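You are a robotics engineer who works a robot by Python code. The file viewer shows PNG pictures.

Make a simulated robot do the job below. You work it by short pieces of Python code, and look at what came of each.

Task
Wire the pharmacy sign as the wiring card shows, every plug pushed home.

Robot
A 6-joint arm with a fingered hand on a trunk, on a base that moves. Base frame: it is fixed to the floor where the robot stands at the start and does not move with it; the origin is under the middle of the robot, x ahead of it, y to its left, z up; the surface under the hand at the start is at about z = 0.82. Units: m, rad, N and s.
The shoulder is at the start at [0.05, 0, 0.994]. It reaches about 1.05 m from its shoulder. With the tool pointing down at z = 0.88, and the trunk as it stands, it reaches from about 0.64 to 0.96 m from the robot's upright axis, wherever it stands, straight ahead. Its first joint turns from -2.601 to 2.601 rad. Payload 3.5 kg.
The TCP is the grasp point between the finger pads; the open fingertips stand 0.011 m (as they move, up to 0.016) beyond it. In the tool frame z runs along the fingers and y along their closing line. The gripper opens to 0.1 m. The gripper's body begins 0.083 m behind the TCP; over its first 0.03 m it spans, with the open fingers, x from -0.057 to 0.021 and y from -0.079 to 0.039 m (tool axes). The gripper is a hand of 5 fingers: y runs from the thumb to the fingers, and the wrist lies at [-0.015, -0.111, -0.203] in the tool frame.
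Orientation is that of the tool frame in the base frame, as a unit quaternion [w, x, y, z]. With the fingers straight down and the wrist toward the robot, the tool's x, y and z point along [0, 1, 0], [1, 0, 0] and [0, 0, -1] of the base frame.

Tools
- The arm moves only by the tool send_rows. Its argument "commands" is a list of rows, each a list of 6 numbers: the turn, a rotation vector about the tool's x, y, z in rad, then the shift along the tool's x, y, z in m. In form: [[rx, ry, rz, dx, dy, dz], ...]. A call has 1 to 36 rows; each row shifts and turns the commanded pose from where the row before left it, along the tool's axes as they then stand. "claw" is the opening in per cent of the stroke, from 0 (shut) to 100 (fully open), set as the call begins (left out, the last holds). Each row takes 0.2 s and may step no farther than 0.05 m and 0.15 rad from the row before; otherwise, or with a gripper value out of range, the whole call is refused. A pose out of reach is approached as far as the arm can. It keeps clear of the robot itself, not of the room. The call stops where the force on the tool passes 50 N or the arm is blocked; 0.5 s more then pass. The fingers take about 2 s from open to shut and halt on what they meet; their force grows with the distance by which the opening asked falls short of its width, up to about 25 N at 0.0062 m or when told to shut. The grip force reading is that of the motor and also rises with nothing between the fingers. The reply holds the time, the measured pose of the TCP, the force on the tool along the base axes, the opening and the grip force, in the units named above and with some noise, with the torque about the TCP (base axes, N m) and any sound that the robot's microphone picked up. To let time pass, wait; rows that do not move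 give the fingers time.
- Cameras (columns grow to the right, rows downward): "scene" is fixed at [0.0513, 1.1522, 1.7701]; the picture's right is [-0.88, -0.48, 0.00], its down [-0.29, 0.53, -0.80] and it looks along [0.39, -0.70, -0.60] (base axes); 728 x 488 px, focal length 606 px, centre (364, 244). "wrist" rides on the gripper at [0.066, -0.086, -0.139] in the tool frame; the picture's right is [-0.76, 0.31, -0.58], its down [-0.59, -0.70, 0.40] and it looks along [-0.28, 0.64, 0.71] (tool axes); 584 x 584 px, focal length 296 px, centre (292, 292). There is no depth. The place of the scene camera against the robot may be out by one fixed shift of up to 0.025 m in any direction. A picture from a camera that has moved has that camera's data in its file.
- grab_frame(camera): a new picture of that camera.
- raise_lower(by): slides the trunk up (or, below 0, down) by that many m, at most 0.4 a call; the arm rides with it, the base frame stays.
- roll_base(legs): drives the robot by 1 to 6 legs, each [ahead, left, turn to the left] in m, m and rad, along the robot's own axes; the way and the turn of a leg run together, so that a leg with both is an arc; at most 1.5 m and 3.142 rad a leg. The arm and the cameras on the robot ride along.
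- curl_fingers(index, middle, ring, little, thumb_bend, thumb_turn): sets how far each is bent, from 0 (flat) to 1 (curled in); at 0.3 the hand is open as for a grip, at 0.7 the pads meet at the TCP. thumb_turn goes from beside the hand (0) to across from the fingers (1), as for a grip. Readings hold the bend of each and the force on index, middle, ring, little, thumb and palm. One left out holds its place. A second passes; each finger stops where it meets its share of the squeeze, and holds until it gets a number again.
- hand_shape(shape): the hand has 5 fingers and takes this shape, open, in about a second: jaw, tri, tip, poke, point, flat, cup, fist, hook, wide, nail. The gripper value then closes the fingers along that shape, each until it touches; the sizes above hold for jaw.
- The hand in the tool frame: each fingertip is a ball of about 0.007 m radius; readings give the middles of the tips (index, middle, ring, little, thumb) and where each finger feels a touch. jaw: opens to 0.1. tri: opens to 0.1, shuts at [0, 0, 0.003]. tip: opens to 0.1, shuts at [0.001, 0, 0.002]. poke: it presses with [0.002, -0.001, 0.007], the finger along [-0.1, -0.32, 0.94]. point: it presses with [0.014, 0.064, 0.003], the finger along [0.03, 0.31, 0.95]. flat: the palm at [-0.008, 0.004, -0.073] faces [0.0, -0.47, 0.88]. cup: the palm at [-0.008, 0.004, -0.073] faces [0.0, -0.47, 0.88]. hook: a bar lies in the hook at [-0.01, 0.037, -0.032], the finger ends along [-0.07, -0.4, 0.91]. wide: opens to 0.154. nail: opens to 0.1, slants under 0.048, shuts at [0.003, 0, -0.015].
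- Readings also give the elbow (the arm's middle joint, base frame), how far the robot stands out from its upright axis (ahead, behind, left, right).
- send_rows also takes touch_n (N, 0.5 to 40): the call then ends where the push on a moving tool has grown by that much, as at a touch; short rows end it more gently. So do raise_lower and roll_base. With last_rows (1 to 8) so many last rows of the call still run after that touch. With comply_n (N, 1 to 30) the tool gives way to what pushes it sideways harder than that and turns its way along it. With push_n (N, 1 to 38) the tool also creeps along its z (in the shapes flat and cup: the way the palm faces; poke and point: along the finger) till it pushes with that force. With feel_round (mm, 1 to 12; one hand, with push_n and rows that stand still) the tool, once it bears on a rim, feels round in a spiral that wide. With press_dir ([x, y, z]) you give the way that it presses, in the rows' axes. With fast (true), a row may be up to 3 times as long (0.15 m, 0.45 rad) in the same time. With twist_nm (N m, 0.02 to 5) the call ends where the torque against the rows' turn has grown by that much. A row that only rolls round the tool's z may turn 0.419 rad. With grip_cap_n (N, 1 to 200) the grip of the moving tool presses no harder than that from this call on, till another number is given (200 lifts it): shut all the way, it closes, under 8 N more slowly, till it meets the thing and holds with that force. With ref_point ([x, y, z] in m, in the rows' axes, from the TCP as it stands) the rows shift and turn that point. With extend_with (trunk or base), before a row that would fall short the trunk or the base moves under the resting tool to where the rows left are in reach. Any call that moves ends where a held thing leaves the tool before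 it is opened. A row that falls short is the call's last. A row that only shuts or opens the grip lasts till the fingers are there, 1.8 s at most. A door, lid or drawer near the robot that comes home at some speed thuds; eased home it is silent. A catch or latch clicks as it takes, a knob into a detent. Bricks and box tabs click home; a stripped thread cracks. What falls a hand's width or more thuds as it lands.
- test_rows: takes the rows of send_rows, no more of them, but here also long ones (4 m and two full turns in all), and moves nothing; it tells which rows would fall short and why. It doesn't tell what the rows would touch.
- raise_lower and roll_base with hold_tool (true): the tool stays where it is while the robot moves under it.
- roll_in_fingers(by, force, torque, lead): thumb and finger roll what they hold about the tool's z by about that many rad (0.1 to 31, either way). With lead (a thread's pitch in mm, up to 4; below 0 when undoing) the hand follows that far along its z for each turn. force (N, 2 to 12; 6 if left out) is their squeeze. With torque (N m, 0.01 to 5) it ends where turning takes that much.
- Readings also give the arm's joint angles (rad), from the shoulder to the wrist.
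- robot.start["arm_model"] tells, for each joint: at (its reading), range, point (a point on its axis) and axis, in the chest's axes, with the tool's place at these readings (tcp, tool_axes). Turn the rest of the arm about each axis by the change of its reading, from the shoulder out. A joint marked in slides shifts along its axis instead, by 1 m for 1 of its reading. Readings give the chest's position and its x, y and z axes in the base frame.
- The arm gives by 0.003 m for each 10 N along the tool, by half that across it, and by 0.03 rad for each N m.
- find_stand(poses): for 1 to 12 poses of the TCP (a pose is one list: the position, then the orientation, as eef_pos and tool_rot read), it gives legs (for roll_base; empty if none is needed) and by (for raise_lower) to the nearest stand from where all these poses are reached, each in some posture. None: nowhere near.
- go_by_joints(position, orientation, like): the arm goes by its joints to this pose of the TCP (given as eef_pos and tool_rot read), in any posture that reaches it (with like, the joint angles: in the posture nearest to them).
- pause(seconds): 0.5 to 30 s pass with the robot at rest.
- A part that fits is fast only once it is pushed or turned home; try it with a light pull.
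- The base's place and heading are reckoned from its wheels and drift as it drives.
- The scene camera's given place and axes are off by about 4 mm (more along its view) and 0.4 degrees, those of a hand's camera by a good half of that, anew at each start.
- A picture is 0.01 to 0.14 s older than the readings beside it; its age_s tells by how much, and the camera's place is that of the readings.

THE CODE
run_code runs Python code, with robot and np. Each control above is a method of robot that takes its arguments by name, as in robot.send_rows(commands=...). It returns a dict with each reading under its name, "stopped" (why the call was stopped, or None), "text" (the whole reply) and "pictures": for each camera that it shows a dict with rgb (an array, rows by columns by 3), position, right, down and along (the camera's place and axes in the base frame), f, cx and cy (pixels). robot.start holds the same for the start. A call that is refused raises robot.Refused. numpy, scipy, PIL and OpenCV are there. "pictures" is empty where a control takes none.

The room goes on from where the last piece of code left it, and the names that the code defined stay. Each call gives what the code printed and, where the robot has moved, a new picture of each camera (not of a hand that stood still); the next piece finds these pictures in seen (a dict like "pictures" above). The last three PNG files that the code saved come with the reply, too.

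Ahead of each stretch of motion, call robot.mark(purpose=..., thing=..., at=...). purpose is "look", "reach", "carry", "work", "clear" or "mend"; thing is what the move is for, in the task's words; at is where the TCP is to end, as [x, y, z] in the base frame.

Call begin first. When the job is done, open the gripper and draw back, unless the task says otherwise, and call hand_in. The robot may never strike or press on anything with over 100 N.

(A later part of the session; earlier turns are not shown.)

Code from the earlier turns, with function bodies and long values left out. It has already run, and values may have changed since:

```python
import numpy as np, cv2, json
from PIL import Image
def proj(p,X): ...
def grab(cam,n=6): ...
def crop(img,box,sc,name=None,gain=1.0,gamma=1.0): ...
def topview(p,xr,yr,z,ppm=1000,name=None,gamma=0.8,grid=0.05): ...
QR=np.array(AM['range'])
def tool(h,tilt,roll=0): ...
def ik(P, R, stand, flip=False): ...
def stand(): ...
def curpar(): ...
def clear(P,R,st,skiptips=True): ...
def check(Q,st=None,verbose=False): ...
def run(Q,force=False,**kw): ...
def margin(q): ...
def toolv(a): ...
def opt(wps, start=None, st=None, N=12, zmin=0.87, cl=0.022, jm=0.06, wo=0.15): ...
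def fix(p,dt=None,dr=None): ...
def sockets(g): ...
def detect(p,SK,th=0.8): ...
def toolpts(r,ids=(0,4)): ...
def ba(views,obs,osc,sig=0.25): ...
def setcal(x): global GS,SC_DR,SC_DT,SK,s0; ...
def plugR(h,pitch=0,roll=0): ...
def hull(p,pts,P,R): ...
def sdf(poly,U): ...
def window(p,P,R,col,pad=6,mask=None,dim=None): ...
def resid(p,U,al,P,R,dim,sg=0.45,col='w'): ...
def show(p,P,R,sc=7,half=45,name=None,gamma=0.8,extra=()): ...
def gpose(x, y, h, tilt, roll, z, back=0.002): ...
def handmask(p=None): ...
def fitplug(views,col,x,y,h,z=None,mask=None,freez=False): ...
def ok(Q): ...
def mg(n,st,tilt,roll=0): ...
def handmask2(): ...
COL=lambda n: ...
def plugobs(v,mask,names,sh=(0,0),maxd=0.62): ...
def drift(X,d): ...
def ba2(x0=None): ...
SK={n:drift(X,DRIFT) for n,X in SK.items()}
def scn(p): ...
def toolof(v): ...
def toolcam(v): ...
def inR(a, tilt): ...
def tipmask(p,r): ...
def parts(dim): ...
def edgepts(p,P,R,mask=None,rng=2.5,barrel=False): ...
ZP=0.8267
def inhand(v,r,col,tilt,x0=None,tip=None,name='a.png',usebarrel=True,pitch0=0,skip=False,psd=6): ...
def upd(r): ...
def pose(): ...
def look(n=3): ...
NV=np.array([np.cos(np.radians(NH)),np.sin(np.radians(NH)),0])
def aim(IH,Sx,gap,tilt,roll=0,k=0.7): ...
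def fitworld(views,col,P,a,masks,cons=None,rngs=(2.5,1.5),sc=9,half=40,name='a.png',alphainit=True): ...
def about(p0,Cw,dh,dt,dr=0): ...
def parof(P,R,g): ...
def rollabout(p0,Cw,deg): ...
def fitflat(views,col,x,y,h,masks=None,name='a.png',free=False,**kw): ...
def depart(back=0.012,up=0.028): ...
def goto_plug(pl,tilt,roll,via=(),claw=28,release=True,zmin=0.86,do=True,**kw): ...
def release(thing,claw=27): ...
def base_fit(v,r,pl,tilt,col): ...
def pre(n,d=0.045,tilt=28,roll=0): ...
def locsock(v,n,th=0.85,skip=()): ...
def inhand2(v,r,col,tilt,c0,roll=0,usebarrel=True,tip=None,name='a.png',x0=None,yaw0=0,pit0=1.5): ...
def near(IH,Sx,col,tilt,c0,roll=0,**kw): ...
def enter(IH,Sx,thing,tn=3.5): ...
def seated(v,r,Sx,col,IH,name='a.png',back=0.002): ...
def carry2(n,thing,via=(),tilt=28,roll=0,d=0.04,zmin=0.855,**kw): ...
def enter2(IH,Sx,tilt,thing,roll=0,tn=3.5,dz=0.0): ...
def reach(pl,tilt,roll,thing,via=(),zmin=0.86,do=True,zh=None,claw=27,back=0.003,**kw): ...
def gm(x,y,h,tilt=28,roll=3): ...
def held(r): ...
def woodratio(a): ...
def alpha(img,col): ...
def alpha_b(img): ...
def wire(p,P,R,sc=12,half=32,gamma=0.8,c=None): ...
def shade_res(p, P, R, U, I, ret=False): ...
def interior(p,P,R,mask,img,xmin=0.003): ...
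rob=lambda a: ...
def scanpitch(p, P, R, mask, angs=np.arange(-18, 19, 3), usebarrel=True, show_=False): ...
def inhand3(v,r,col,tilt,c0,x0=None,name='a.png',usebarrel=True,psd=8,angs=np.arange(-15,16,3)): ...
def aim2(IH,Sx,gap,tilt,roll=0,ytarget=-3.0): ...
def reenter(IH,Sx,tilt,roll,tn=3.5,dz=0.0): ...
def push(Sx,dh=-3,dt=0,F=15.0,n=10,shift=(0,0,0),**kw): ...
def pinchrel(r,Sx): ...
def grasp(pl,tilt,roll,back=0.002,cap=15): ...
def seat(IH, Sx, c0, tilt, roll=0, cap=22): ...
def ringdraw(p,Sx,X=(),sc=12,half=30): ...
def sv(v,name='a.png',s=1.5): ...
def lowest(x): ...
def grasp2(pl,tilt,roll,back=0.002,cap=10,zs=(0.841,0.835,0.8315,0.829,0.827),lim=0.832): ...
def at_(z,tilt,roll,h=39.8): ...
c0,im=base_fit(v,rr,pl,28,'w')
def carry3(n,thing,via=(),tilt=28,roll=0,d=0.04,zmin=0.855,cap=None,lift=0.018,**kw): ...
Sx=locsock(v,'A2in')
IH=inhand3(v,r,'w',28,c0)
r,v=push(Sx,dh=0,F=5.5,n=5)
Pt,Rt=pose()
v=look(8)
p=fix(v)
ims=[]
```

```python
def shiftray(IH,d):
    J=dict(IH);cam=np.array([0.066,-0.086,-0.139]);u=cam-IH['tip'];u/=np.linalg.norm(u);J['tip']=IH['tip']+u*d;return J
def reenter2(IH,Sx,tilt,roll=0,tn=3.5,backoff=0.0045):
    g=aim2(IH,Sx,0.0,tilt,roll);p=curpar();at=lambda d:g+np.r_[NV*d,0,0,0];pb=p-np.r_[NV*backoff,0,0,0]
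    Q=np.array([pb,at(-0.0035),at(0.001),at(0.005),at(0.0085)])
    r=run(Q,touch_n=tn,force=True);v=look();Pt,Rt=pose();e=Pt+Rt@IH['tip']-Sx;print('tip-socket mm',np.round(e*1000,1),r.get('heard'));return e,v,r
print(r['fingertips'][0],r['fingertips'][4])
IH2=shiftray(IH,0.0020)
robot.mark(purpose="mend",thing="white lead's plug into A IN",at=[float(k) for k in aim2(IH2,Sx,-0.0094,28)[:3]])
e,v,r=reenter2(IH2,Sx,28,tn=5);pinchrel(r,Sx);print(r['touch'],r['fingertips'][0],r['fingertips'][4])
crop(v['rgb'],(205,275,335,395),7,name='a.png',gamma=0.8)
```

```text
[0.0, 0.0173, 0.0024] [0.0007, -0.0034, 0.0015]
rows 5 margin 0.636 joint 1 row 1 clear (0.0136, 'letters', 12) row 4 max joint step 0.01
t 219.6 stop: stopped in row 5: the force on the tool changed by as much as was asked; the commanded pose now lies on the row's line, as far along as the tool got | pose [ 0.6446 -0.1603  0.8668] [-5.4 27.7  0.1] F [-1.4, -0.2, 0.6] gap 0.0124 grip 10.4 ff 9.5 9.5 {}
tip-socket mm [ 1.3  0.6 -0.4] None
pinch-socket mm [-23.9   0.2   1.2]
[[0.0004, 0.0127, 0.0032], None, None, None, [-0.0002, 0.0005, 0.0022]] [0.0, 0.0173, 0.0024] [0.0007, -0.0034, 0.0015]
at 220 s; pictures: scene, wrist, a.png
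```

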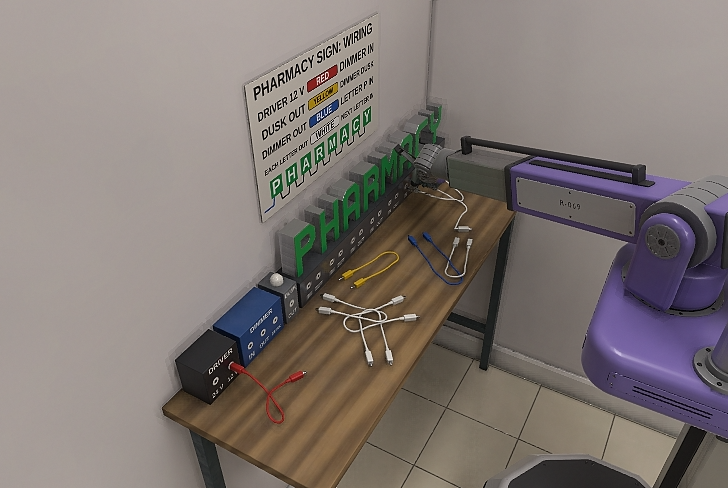

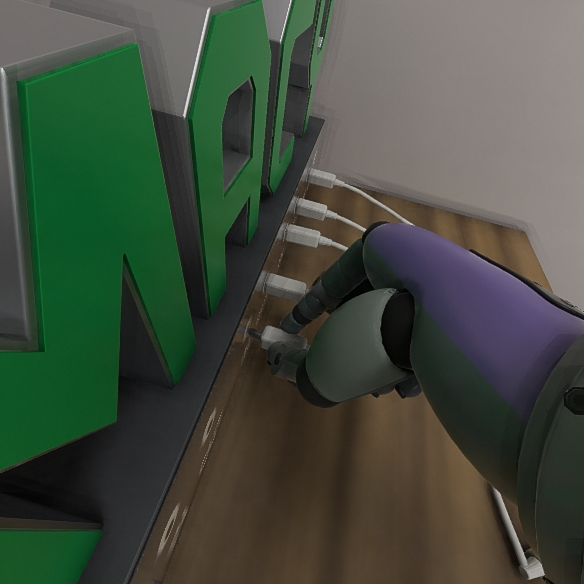

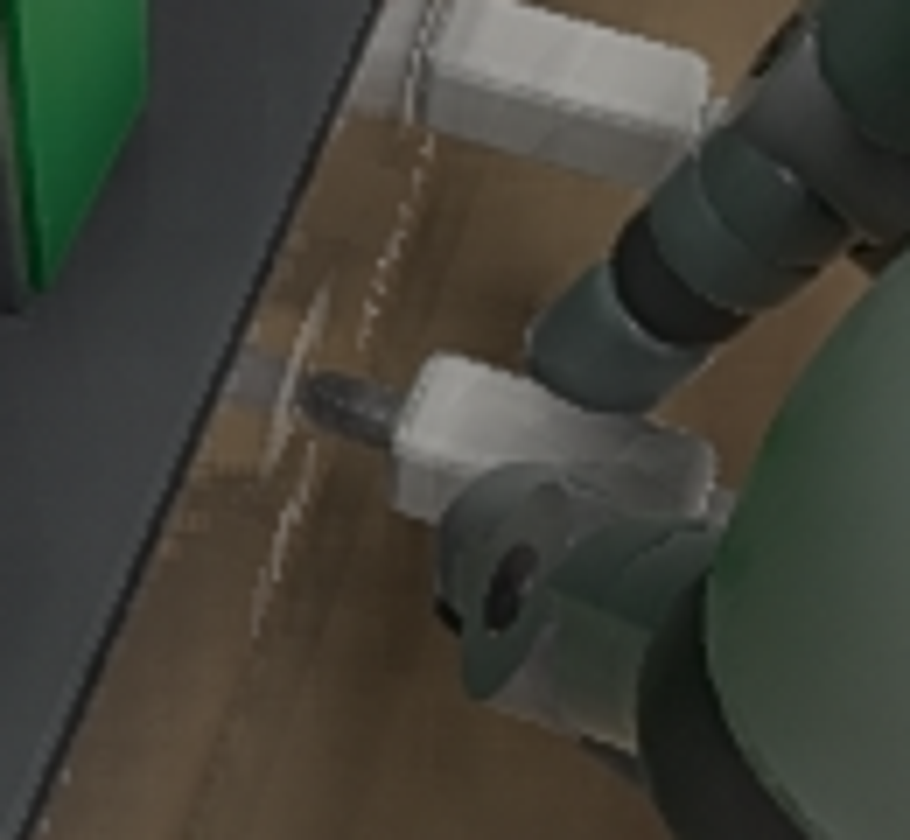

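```python
vB=look(12);p=fix(vB)
def zoomring(p,Sx,sc=22):
    u=proj(p,Sx);b=(int(u[0])-14,int(u[1])-20,int(u[0])+22,int(u[1])+20)
    im=np.array(crop(p['rgb'],b,sc,gamma=0.7,gain=1.4)).copy();th=np.linspace(0,2*np.pi,40)
    for rad in (0.0033,0.0086):
        for q in [proj(p,Sx+rad*np.array([0.0087*np.cos(t),np.cos(t),np.sin(t)])) for t in th]: cv2.circle(im,tuple(int(k) for k in (q-b[:2])*sc),1,(0,255,0),-1)
    return im
Image.fromarray(np.hstack([zoomring(p,Sx),zoomring(p,Sx+SK['Mout']-SK['A2in'])])).save('b.png')
IH3=inhand3(vB,r,'w',28,c0,x0=IH['x']);Pt,Rt=pose();print(np.round((Pt+Rt@IH3['tip']-Sx)*1000,1))
```

```text
in hand c [-1.   6.5  6.6] ypr [ 1.2 -0.  -4.4] contacts [[-0.5, -6.5, 3.2], [-1.2, 5.6, 4.7]] tip [19.5  6.  17.6]
scan {-15: np.float64(6.2), -12: np.float64(3.6), -9: np.float64(2.0), -6: np.float64(0.9), -3: np.float64(0.0), 0: np.float64(0.3), 3: np.float64(1.0), 6: np.float64(2.0), 9: np.float64(3.4), 12: np.float64(5.3), 15: np.float64(8.4)}
  final c [-1.   6.5  6.6] ypr [ 1.  -0.3 -4.1] pitch sd 4.5 tip [19.5  6.1 17.7]
[ 0.2 -1.6 -3. ]
at 220 s; pictures: b.png, a.png
```

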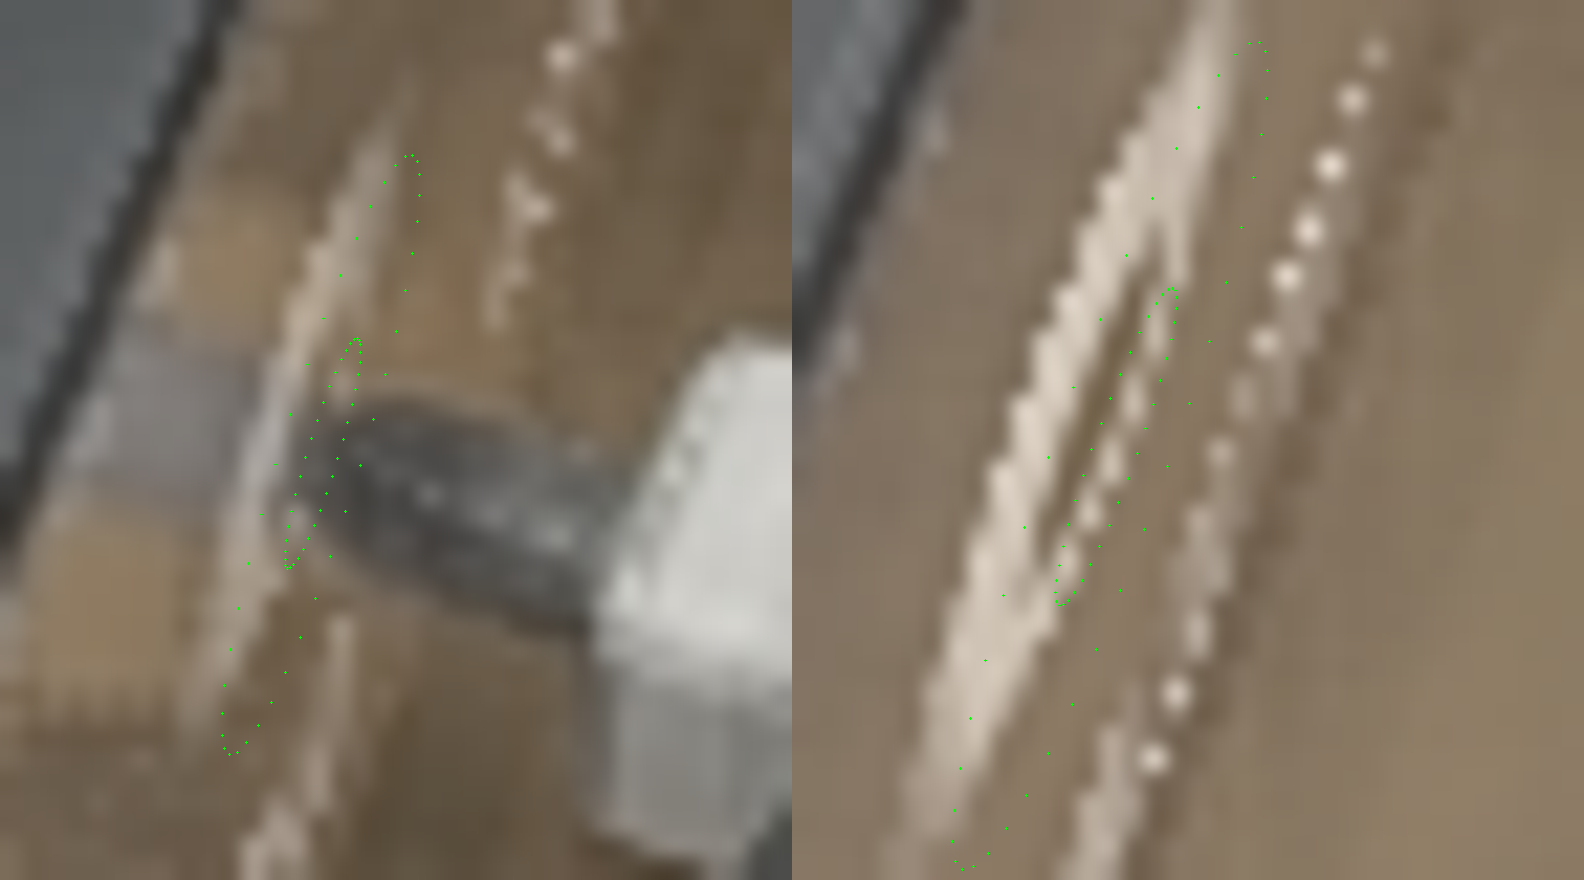

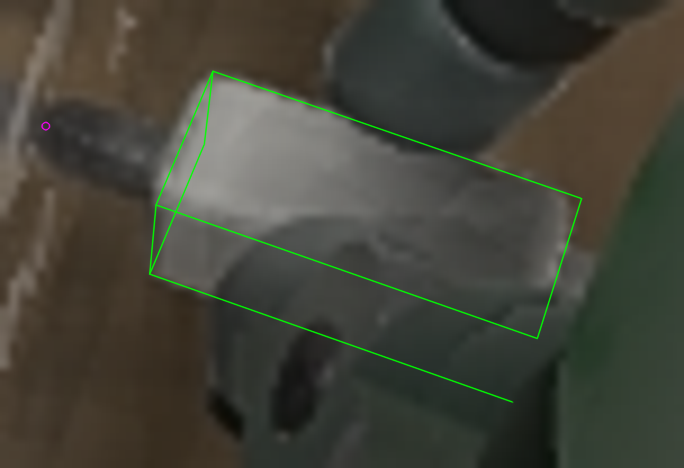

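```python
def nudge_in(dy,dz,tn=4,backoff=0.003):
    p=curpar();s=np.r_[0,dy,dz,0,0,0];at=lambda d:p+s+np.r_[NV*d,0,0,0]
    Q=np.array([at(-backoff)-s*0.6,at(-backoff),at(0.001),at(0.005),at(0.0085)])
    r=run(Q,touch_n=tn,force=True);v=look(6);print('advance mm',np.round((curpar()-p)[:3]*1000,1));return r,v
r,v=nudge_in(0.0010,0.0038);pinchrel(r,Sx);print(r['touch'],r['fingertips'][0],r['fingertips'][4])
Image.fromarray(zoomring(fix(v),Sx)).save('a.png')
```

```text
rows 5 margin 0.639 joint 1 row 0 clear (0.0146, 'letters', 12) row 4 max joint step 0.00
t 221.3 stop: stopped in row 5: the force on the tool changed by as much as was asked; the commanded pose now lies on the row's line, as far along as the tool got | pose [ 0.6472 -0.1584  0.8712] [-5.4 27.7  0.1] F [0.5, 1.4, 0.5] gap 0.0124 grip 11.2 ff 9.4 10.1 {}
advance mm [3.2 2.2 3.4]
pinch-socket mm [-20.1   2.1   4.9]
[[0.0006, 0.0133, 0.0032], None, None, None, [0.001, 0.0005, 0.0024]] [0.0, 0.0173, 0.0024] [0.0007, -0.0034, 0.0015]
at 221 s; pictures: scene, wrist, a.png
```

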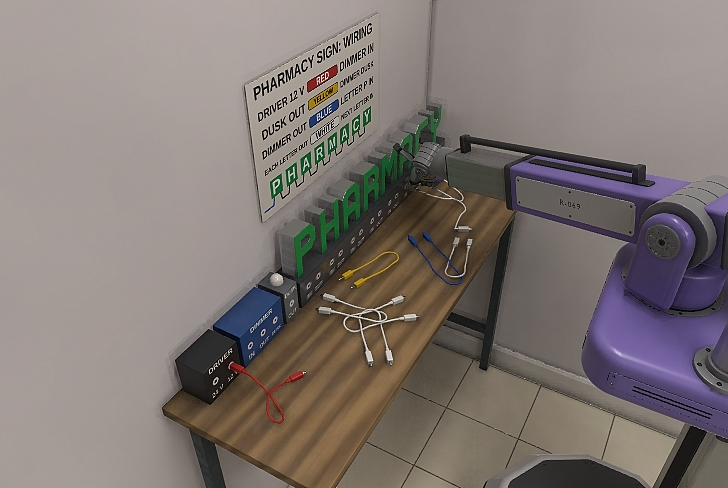

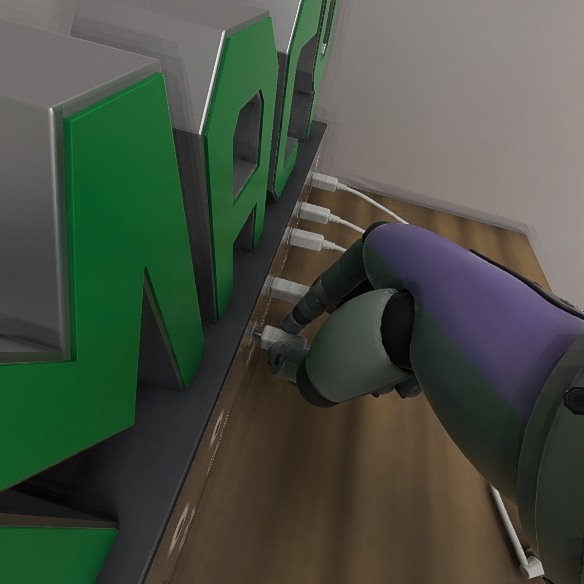

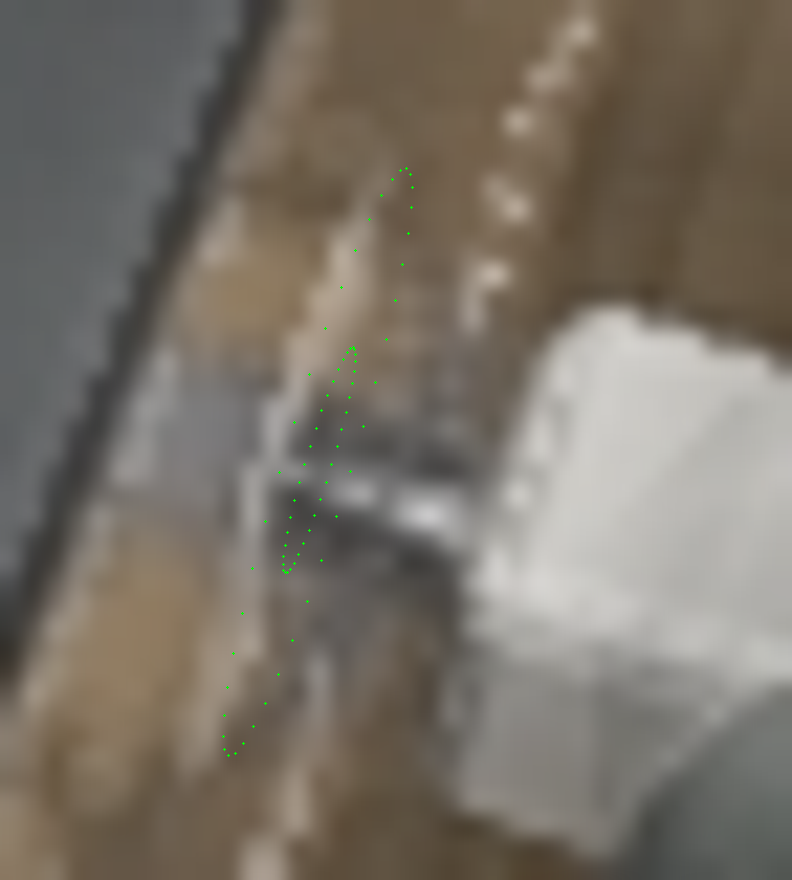

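```python
robot.mark(purpose="work",thing="white lead's plug into A IN",at=[float(k) for k in curpar()[:3]+NV*0.006])
r,v=push(Sx,dh=0,shift=(0,-0.0008,-0.0012),grip_cap_n=22);print(r.get('heard'));pinchrel(r,Sx);print(r['touch'],r['fingertips'][0],r['fingertips'][4])
crop(v['rgb'],(205,275,335,395),7,name='a.png',gamma=0.8)
```

```text
rows 10 margin 0.643 joint 1 row 2 clear (0.0186, 'letters', 12) row 2 max joint step 0.00
t 223.5 stop: None | pose [ 0.6542 -0.1609  0.871 ] [-5.6 27.7  0.2] F [-9.3, 0.3, 1.2] gap 0.0077 grip 21.9 ff 20.4 20.9 {'mean force': [-10.9, -0.48, 2.69], 'heard': 'snap'}
snap
pinch-socket mm [-13.8  -0.4   4.9]
[[0.0003, 0.0134, 0.0027], None, None, None, [-0.0009, 0.0004, 0.002]] [-0.0002, 0.0154, 0.0024] [-0.0013, -0.004, 0.0013]
at 223 s; pictures: scene, wrist, a.png
```

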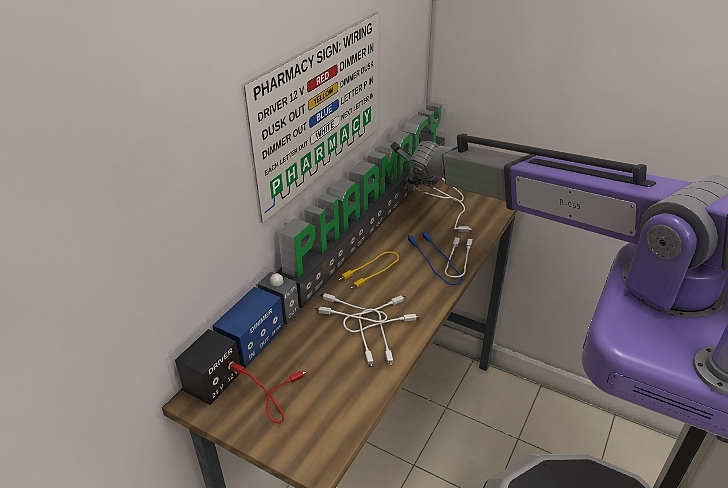

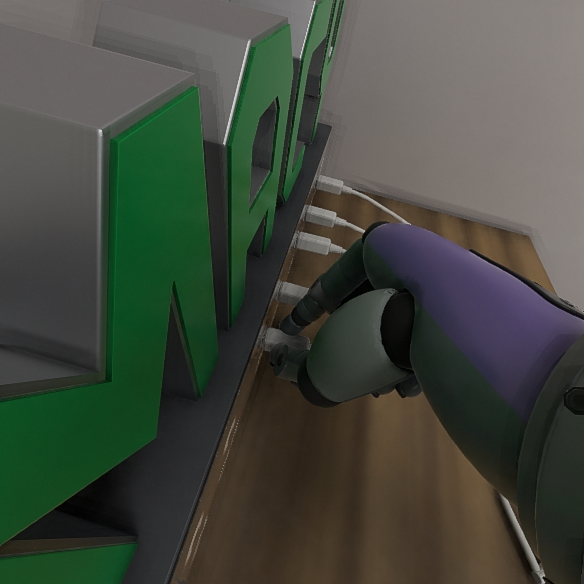

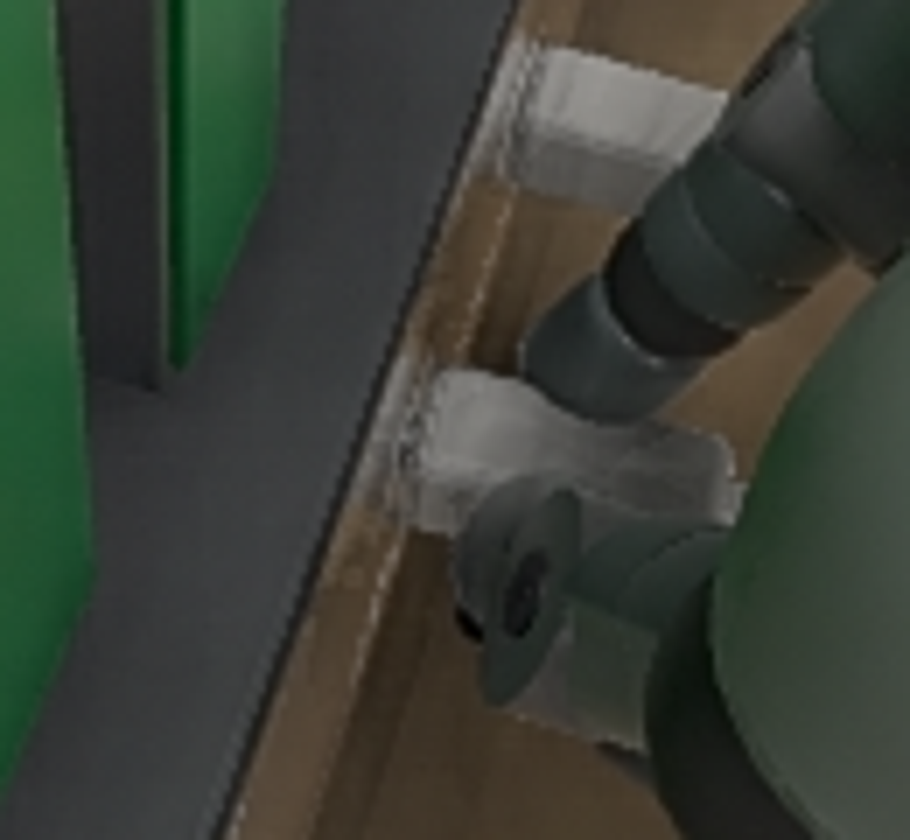

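```python
r=release("white lead M OUT - A IN")
v=look(4);S=scn(grab('scene',8));topview(S,(0.38,0.70),(-0.33,0.05),ZP,2400,'b.png');sv(v)
crop(S['rgb'],(415,170,495,260),10,name='c.png',gamma=0.8);
```

```text
t 226.7 stop: None | pose [ 0.6468 -0.1603  0.8941] [-5.6 27.7  0.2] F [-0.6, -0.7, 0.9] gap 0.0259 grip 0.0 ff 0.0 0.0 {}
at 227 s; pictures: scene, wrist, b.png, a.png, c.png
```

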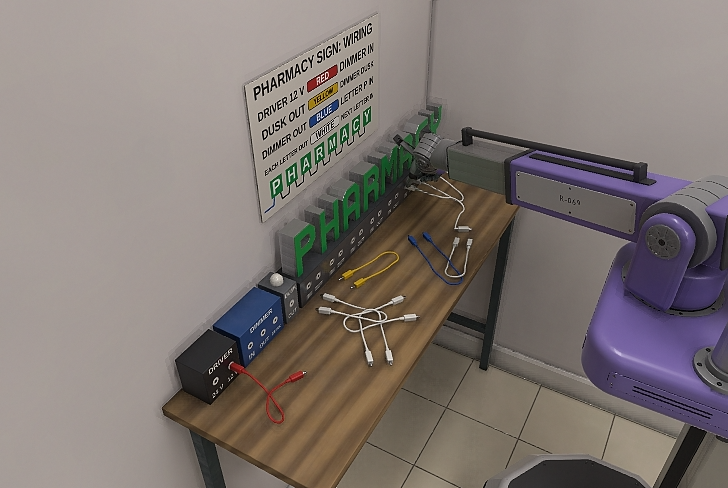

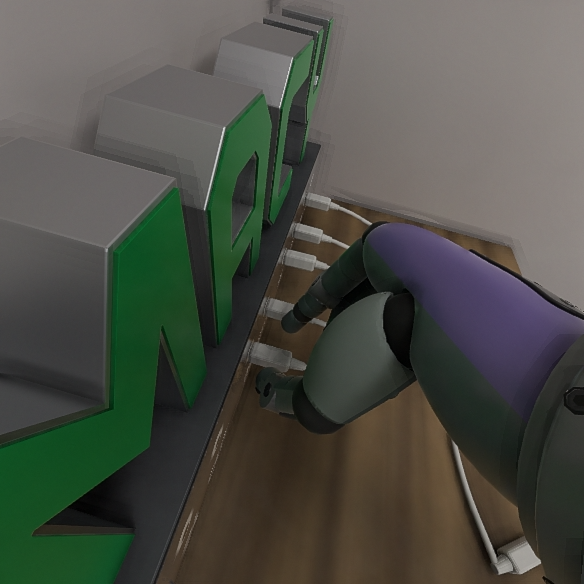

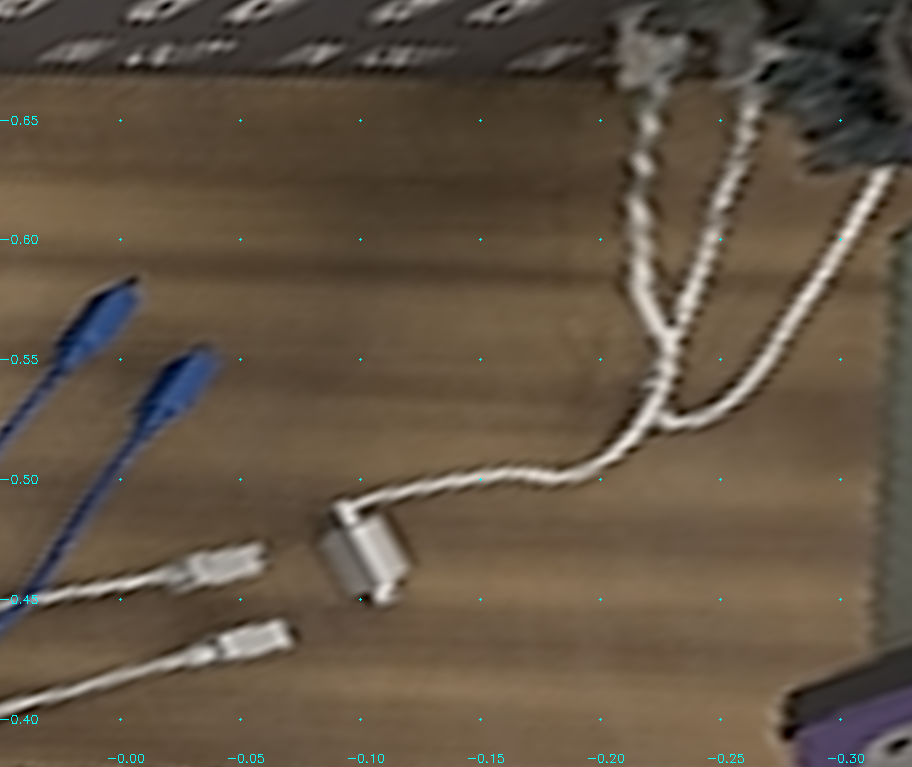

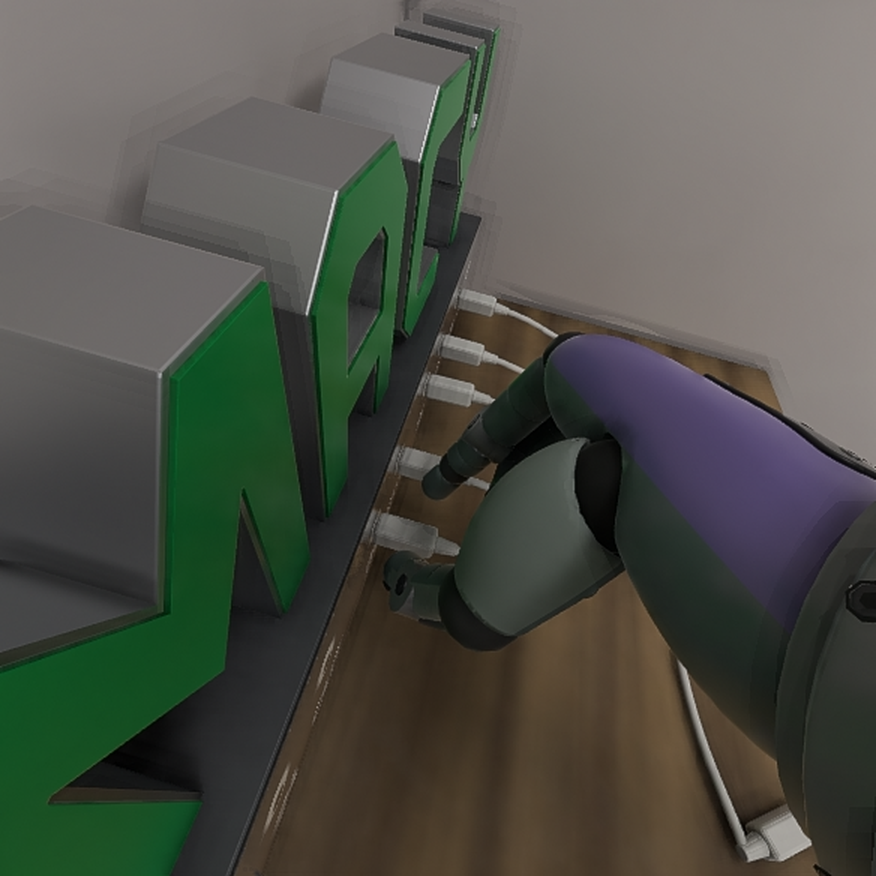

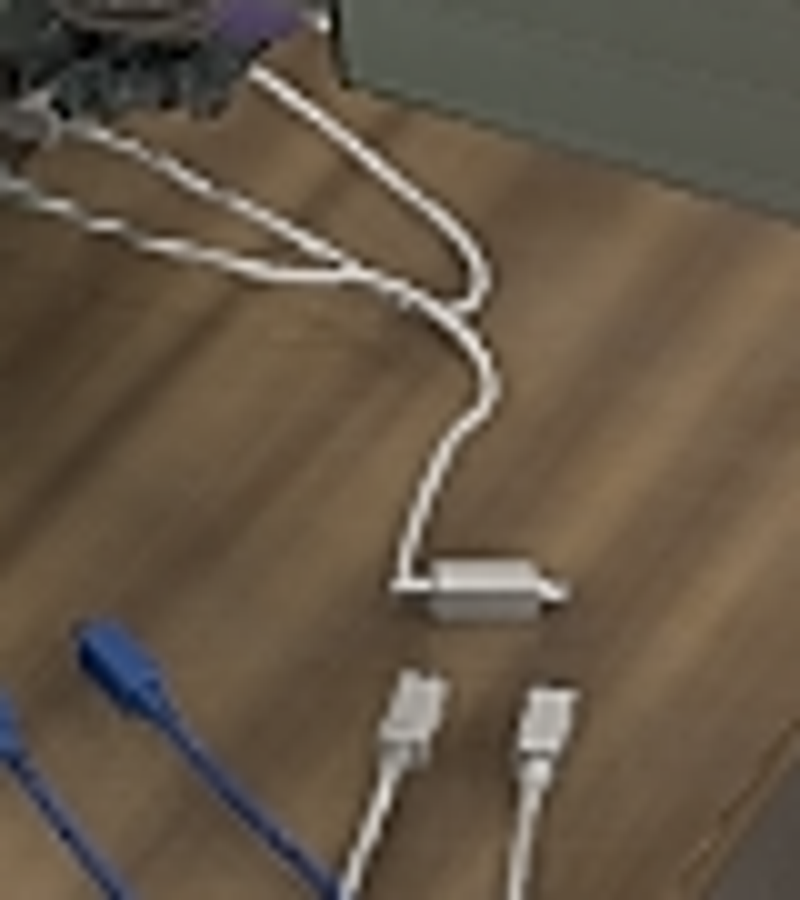

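```python
print(QR)
pl=fitflat([S],'w',0.468,-0.102,207,name='a.png')
for h in (27,-30,-60,-90,-120,100,120,140,160,180,207,230):
    print(h,' | '.join(gm(0.468,-0.102,h,t,ro) for t,ro in ((28,2),(15,2),(0,2),(-15,2),(15,-10),(15,12))))
```

```text
[[-2.5656  2.5656]
 [ 0.6632  2.4085]
 [ 0.      0.    ]
 [ 0.      0.3316]
 [-2.8623  2.8623]
 [-2.0071  2.0071]
 [-3.002   3.002 ]]
flat [ 0.4688 -0.1018  0.8267] [209.1   0.    0. ]
27  0.02 -0.02/3 c0.017 |  0.06  0.03/3 c0.026 |  0.17  0.14/3 c0.030 |  0.32  0.29/3 c0.027 | -0.04 -0.08/3 c0.028 |  0.19  0.16/3 c0.022
-30  0.18  0.14/3 c0.017 |  0.34  0.31/3 c0.026 |  0.57  0.54/3 c0.030 |  0.40  0.37/5 c0.027 |  0.41  0.38/3 c0.028 |  0.30  0.27/3 c0.022
-60  0.33  0.35/6 c0.017 |  0.49  0.46/5 c0.026 |  0.33  0.31/5 c0.030 |  0.17  0.14/5 c0.027 |  0.34  0.32/5 c0.028 |  0.52  0.49/3 c0.022
-90 -0.01  0.00/6 c0.017 |  0.16  0.17/6 c0.026 |  0.15  0.12/5 c0.030 |  0.04  0.01/5 c0.027 |  0.05  0.03/5 c0.021 |  0.14  0.15/6 c0.022
-120  0.04  0.02/5 c0.017 | -0.01 -0.02/6 c0.026 | -0.11 -0.11/6 c0.030 |  0.05  0.02/5 c0.027 | -0.12 -0.14/5 c0.005 |  0.02  0.02/6 c0.022
100  0.25  0.25/2 c0.017 |  0.39  0.37/2 c0.026 |  0.37  0.34/3 c0.030 |  0.18  0.14/3 c0.027 |  0.37  0.36/2 c0.028 |  0.44  0.43/2 c0.022
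120 -0.03 -0.05/2 c0.017 |  0.12  0.10/2 c0.026 |  0.40  0.36/2 c0.030 |  0.30  0.27/3 c0.027 |  0.16  0.13/2 c0.028 |  0.14  0.12/2 c0.022
140 -0.20 -0.23/2 c0.017 |  0.03 -0.00/2 c0.026 |  0.37  0.33/2 c0.030 |  0.46  0.44/3 c0.027 |  0.03 -0.01/2 c0.028 |  0.02 -0.01/2 c0.022
160 -0.22 -0.26/2 c0.017 |  0.08  0.04/2 c0.026 |  0.44  0.41/5 c0.030 |  0.61  0.59/5 c0.027 |  0.05  0.01/2 c0.028 |  0.09  0.05/2 c0.022
180 -0.03 -0.07/2 c0.017 |  0.13  0.11/5 c0.026 |  0.28  0.26/5 c0.030 |  0.41  0.39/5 c0.027 |  0.00 -0.02/5 c0.028 |  0.24  0.21/5 c0.022
207 -0.05 -0.08/5 c0.017 |  0.04  0.02/5 c0.026 |  0.13  0.11/5 c0.030 |  0.15  0.16/6 c0.027 | -0.12 -0.15/5 c0.028 |  0.19  0.16/5 c0.022
230 -0.00 -0.03/5 c0.012 |  0.04  0.02/5 c0.026 | -0.02 -0.02/6 c0.030 | -0.10 -0.11/6 c0.027 | -0.14 -0.16/5 c0.009 |  0.17  0.17/6 c0.022
at 227 s; pictures: a.png
```

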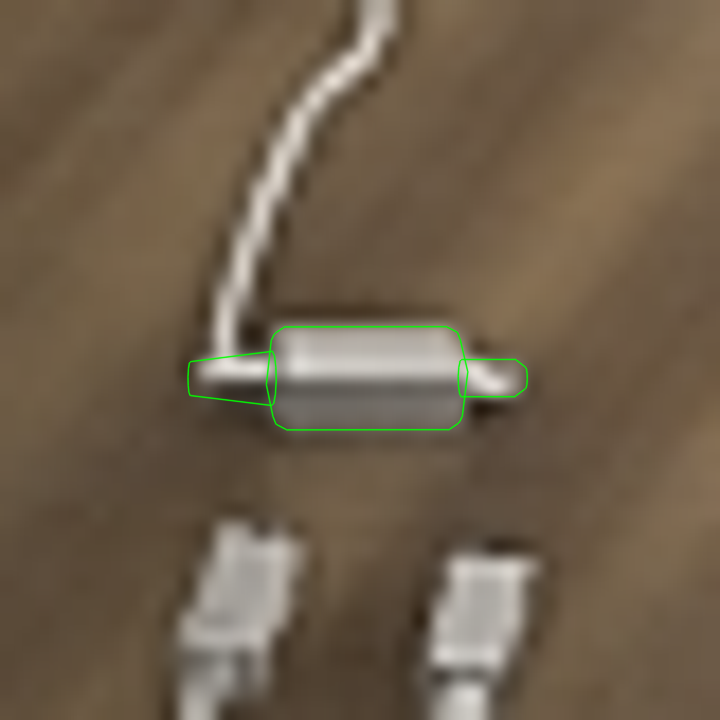

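```python
for t in (12,16,20,24):
    print(t,' | '.join(gm(*pl,t,ro) for ro in (2,4,6,9)))
for t in (12,16,20,24,28):
    o=[]
    for ro in (0,6,12,18,24):
        g=pre('Mout',-0.0094,t,ro);g[3]=-4;R=tool(*g[3:]);g[:3]=SK['Mout']+NV*0.0094-R@tool(0,t).T@[0.0245,0,-0.004]-R@[0,0,0.003]
        o.append('%s m%.2f'%(clear(g[:3],R,stand()),margin(ik(g[:3],R,stand()))[0]))
    print(t,' | '.join(o))
```

```text
12  0.06  0.03/5 c0.028 |  0.09  0.06/5 c0.027 |  0.12  0.09/5 c0.027 |  0.16  0.13/5 c0.025
16  0.03  0.01/5 c0.025 |  0.06  0.04/5 c0.025 |  0.09  0.06/5 c0.024 |  0.13  0.11/5 c0.023
20  0.01 -0.02/5 c0.023 |  0.03  0.01/5 c0.022 |  0.06  0.04/5 c0.021 |  0.11  0.08/5 c0.020
24 -0.02 -0.05/5 c0.020 |  0.01 -0.02/5 c0.019 |  0.03  0.01/5 c0.018 |  0.08  0.05/5 c0.017
12 (-0.0073, 'letters', 12) m0.68 | (0.0009, 'letters', 12) m0.67 | (0.0066, 'base', 2) m0.64 | (0.0068, 'base', 2) m0.61 | (0.007, 'base', 2) m0.57
16 (-0.0052, 'letters', 12) m0.68 | (0.0029, 'letters', 12) m0.70 | (0.009, 'base', 2) m0.70 | (0.0092, 'base', 2) m0.67 | (0.0093, 'base', 2) m0.63
20 (-0.0013, 'letters', 12) m0.67 | (0.0065, 'letters', 12) m0.68 | (0.0113, 'base', 2) m0.70 | (0.0115, 'base', 2) m0.71 | (0.0117, 'base', 2) m0.69
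24 (0.0064, 'letters', 12) m0.65 | (0.0129, 'letters', 12) m0.67 | (0.0136, 'base', 2) m0.68 | (0.0138, 'base', 2) m0.70 | (0.014, 'base', 2) m0.71
28 (0.0154, 'letters', 12) m0.64 | (0.0157, 'base', 2) m0.65 | (0.0159, 'base', 2) m0.67 | (0.0161, 'base', 2) m0.68 | (0.0163, 'base', 2) m0.69
at 227 s; pictures: none, as the robot has not moved
```

```python
TH="white lead M OUT - A IN, second plug"
pl=np.array([0.4688,-0.1018,209.]);via=[[0.60,-0.15,0.905,25,24,2],[0.52,-0.12,0.895,120,10,3]]
Q=reach(pl,14,4,TH,via=via,do=False,claw=28,back=0.002,jm=0.05);check(Q,verbose=False);ok(Q);print(np.round(Q[::3],3))
```

```text
rows 30 margin 0.029 joint 5 row 28 clear (0.0374, 'letters', 1) row 0 max joint step 0.28
[[  0.639  -0.158   0.896  -0.964  26.994   0.602]
 [  0.604  -0.151   0.903  22.151  24.056   1.927]
 [  0.578  -0.143   0.903  45.083  20.198   2.403]
 [  0.558  -0.135   0.9    67.798  15.471   2.682]
 [  0.54   -0.128   0.896  90.595  11.164   2.899]
 [  0.524  -0.121   0.892 113.738   8.775   3.135]
 [  0.509  -0.115   0.887 137.129   8.539   3.423]
 [  0.495  -0.109   0.881 160.563   9.127   3.693]
 [  0.483  -0.105   0.874 184.021  10.772   3.908]
 [  0.473  -0.101   0.868 205.884  13.503   3.997]]
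at 227 s; pictures: scene, wrist
```

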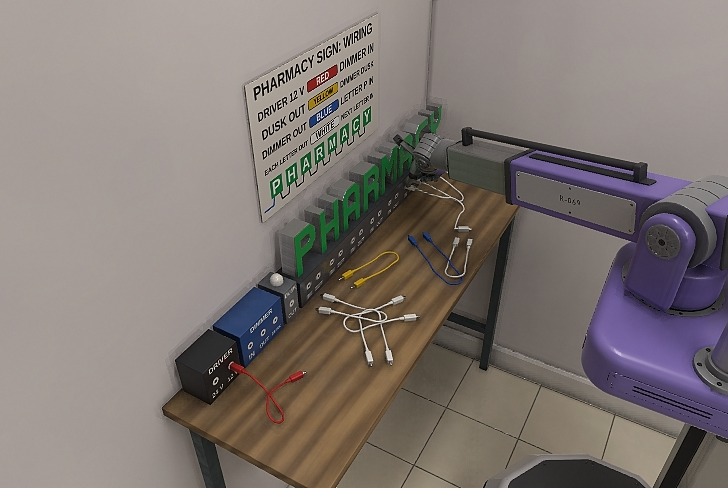

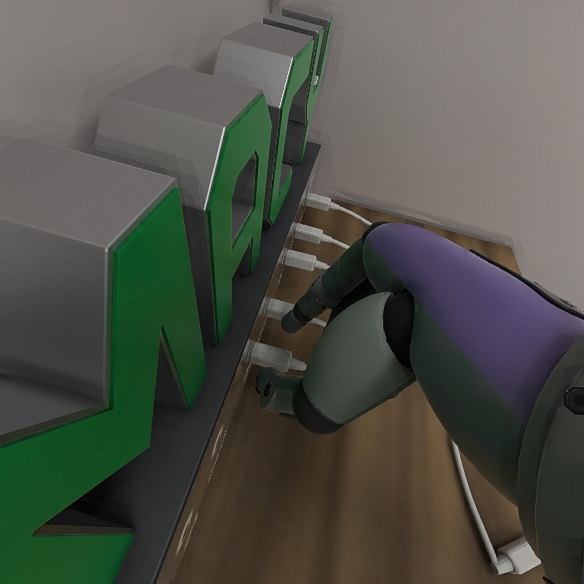

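```python
r=reach(pl,12,3,TH,via=via,claw=28,back=0.002,jm=0.05)
v=look();pl=fitflat([fix(v)],'w',*pl,name='b.png');sv(v)
```

```text
rows 30 margin 0.028 joint 5 row 28 clear (0.0374, 'letters', 1) row 0 max joint step 0.28
rows 30 margin 0.028 joint 5 row 28 clear (0.0374, 'letters', 1) row 0 max joint step 0.28
t 233.2 stop: None | pose [ 0.4699 -0.1028  0.8532] [208.8  11.9   3.4] F [0.3, 0.2, 0.1] gap 0.0284 grip 0.0 ff 0.0 0.0 {}
flat [ 0.4681 -0.103   0.8267] [208.1  -0.   -0. ]
at 233 s; pictures: scene, wrist, b.png, a.png
```

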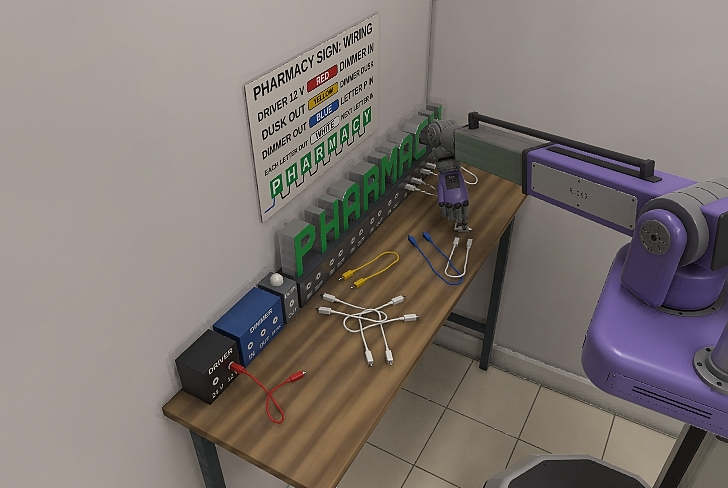

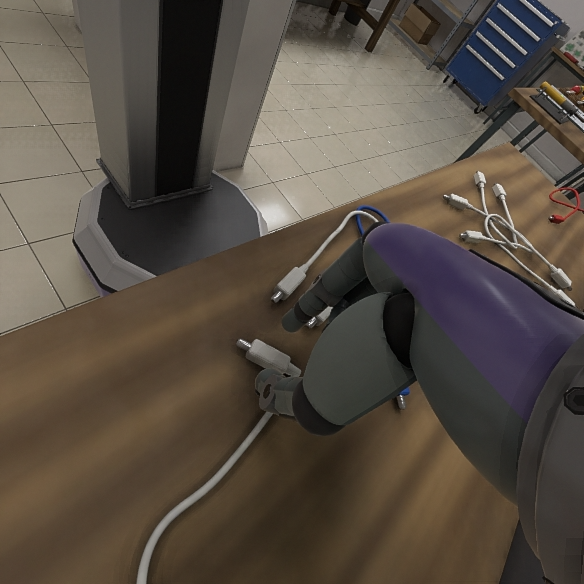

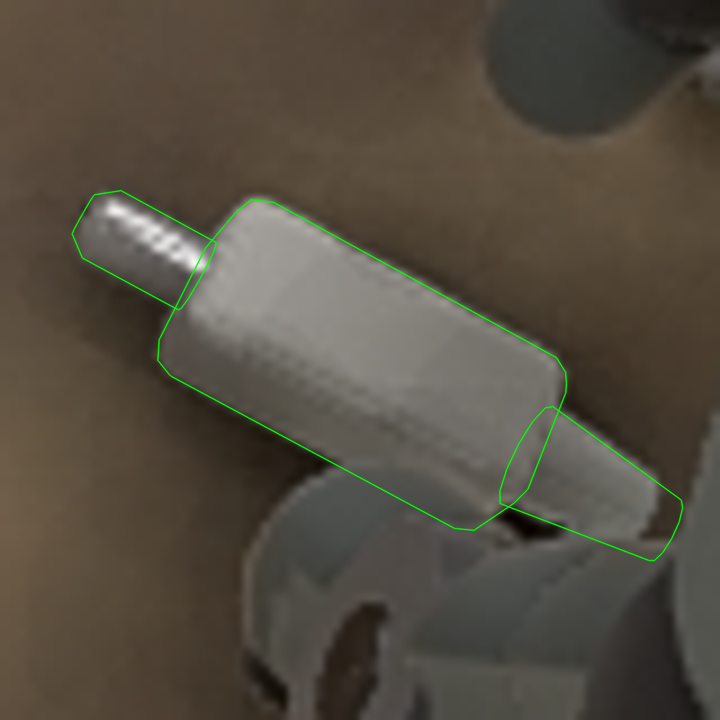

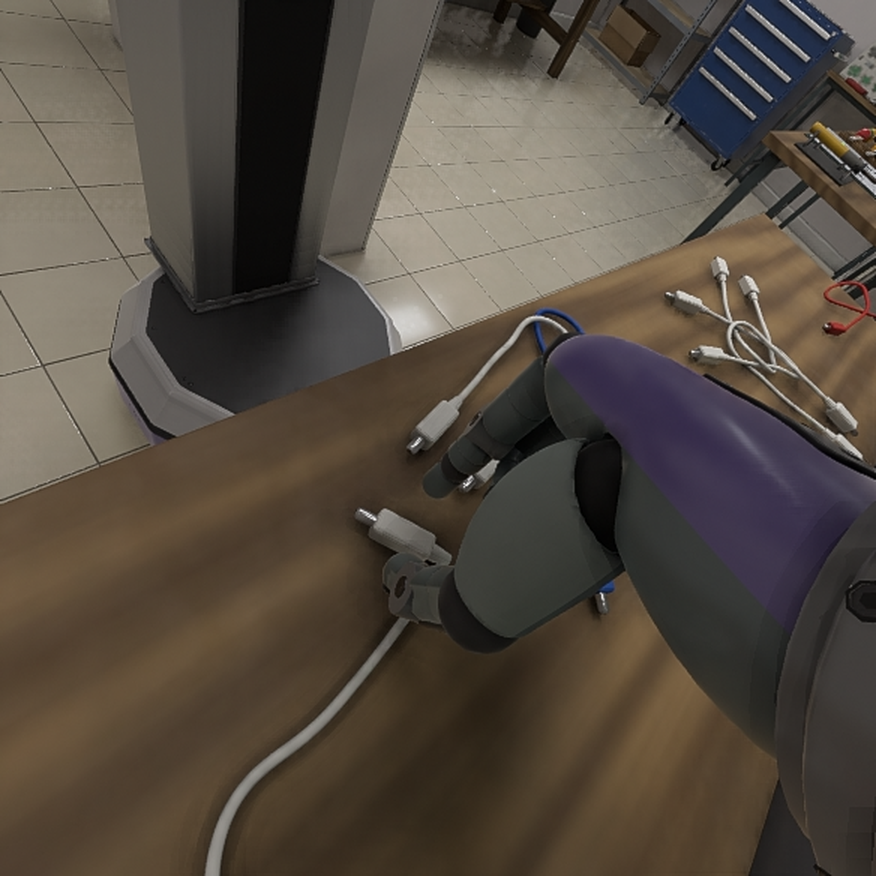

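```python
r,vg=grasp2(pl,12,2.5,cap=11);v=look();c0,im=base_fit(v,r,pl,12,'w');Image.fromarray(im).save('a.png')
```

```text
rows 5 margin 0.053 joint 5 row 0 clear (0.0249, 'table', 5) row 4 max joint step 0.01
t 235.2 stop: stopped in row 5: the force on the tool changed by as much as was asked; the commanded pose now lies on the row's line, as far along as the tool got | pose [ 0.472  -0.1001  0.8317] [208.3  12.1   2.4] F [1.6, 0.4, -0.3] gap 0.0286 grip 0.2 ff 0.0 0.0 {}
tips [0.827  0.8289]
t 237.1 stop: None | pose [ 0.4715 -0.1014  0.8319] [208.3  12.1   2.4] F [0.3, 0.5, 0.3] gap 0.0066 grip 11.1 ff 10.7 11.5 {'mean force': [0.22, -0.26, 0.42]}
[[0.0009, 0.0086, 0.0035], None, None, None, [-0.0002, -0.0035, 0.0029]] [0.0007, 0.0129, 0.0029] [0.0004, -0.0094, 0.0026]
on table: c(tool) [3.  1.9 5.5] dyaw 1.6 roll -0.3 pinch in plug [-3.1 -0.6  1.7]
at 237 s; pictures: scene, wrist, a.png
```

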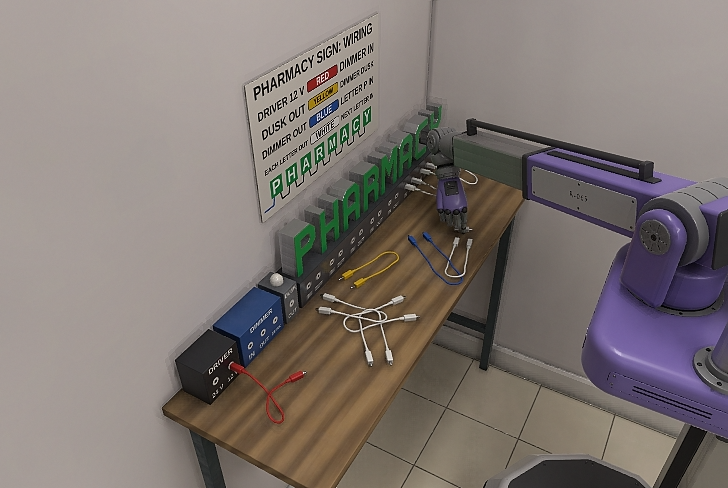

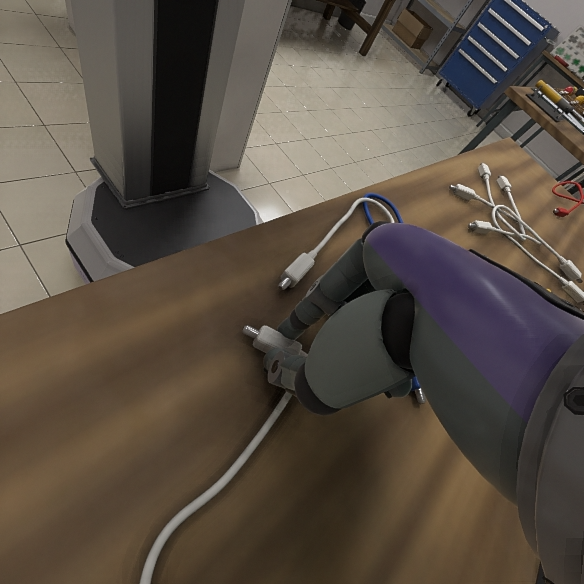

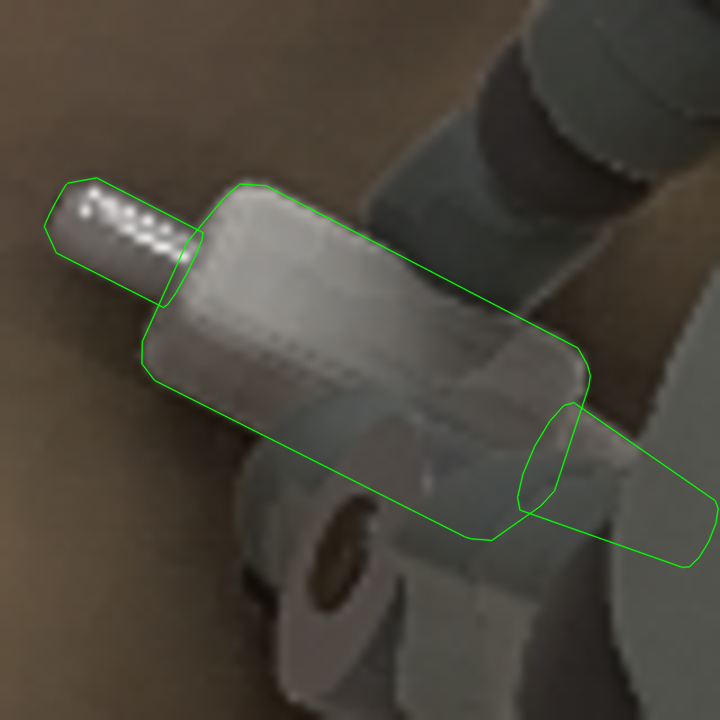

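```python
pin_t=(np.array(r['touch'][0])+r['touch'][4])/2;Pt,Rt=pose();z0=(Pt+Rt@pin_t)[2];print(z0)
def pinat(x,y,z,h,t,ro): return np.r_[np.array([x,y,z])-tool(h,t,ro)@pin_t,h,t,ro]
p=curpar();a=p.copy();a[2]+=0.018
Qa=np.vstack([a,opt([[0.505,-0.108,0.86,140,8,2],pinat(0.57,-0.10,z0+0.012,48,13,2)],start=a,zmin=0.84,jm=0.05)])
Qb=np.array([pinat(0.572,-0.10,z0+dz,45,t,2) for dz,t in ((0.004,13),(0.0008,16),(0.0003,22),(0.0003,28.5))])
check(np.vstack([Qa,Qb]));print(ok(np.vstack([Qa,Qb])))
robot.mark(purpose="carry",thing=TH,at=[float(k) for k in pre('Mout',0.0)[:3]])
r=run(Qa);print(r['touch'],r['fingertips'][0],r['fingertips'][4])
v=look();sv(v)
```

```text
0.8286936085573772
rows 27 margin 0.043 joint 5 row 0 clear (0.0155, 'table', 5) row 26 max joint step 0.22
True
rows 23 margin 0.043 joint 5 row 0 clear (0.0384, 'table', 5) row 22 max joint step 0.21
t 242.1 stop: None | pose [ 0.5669 -0.0979  0.8445] [48.2 13.3  2. ] F [0.6, 0.1, -1.0] gap 0.007 grip 11.1 ff 9.7 9.7 {}
[[0.001, 0.0091, 0.0036], None, None, None, [0.0003, -0.0029, 0.0033]] [0.0011, 0.0143, 0.0029] [0.0002, -0.0078, 0.0034]
at 242 s; pictures: scene, wrist, a.png
```

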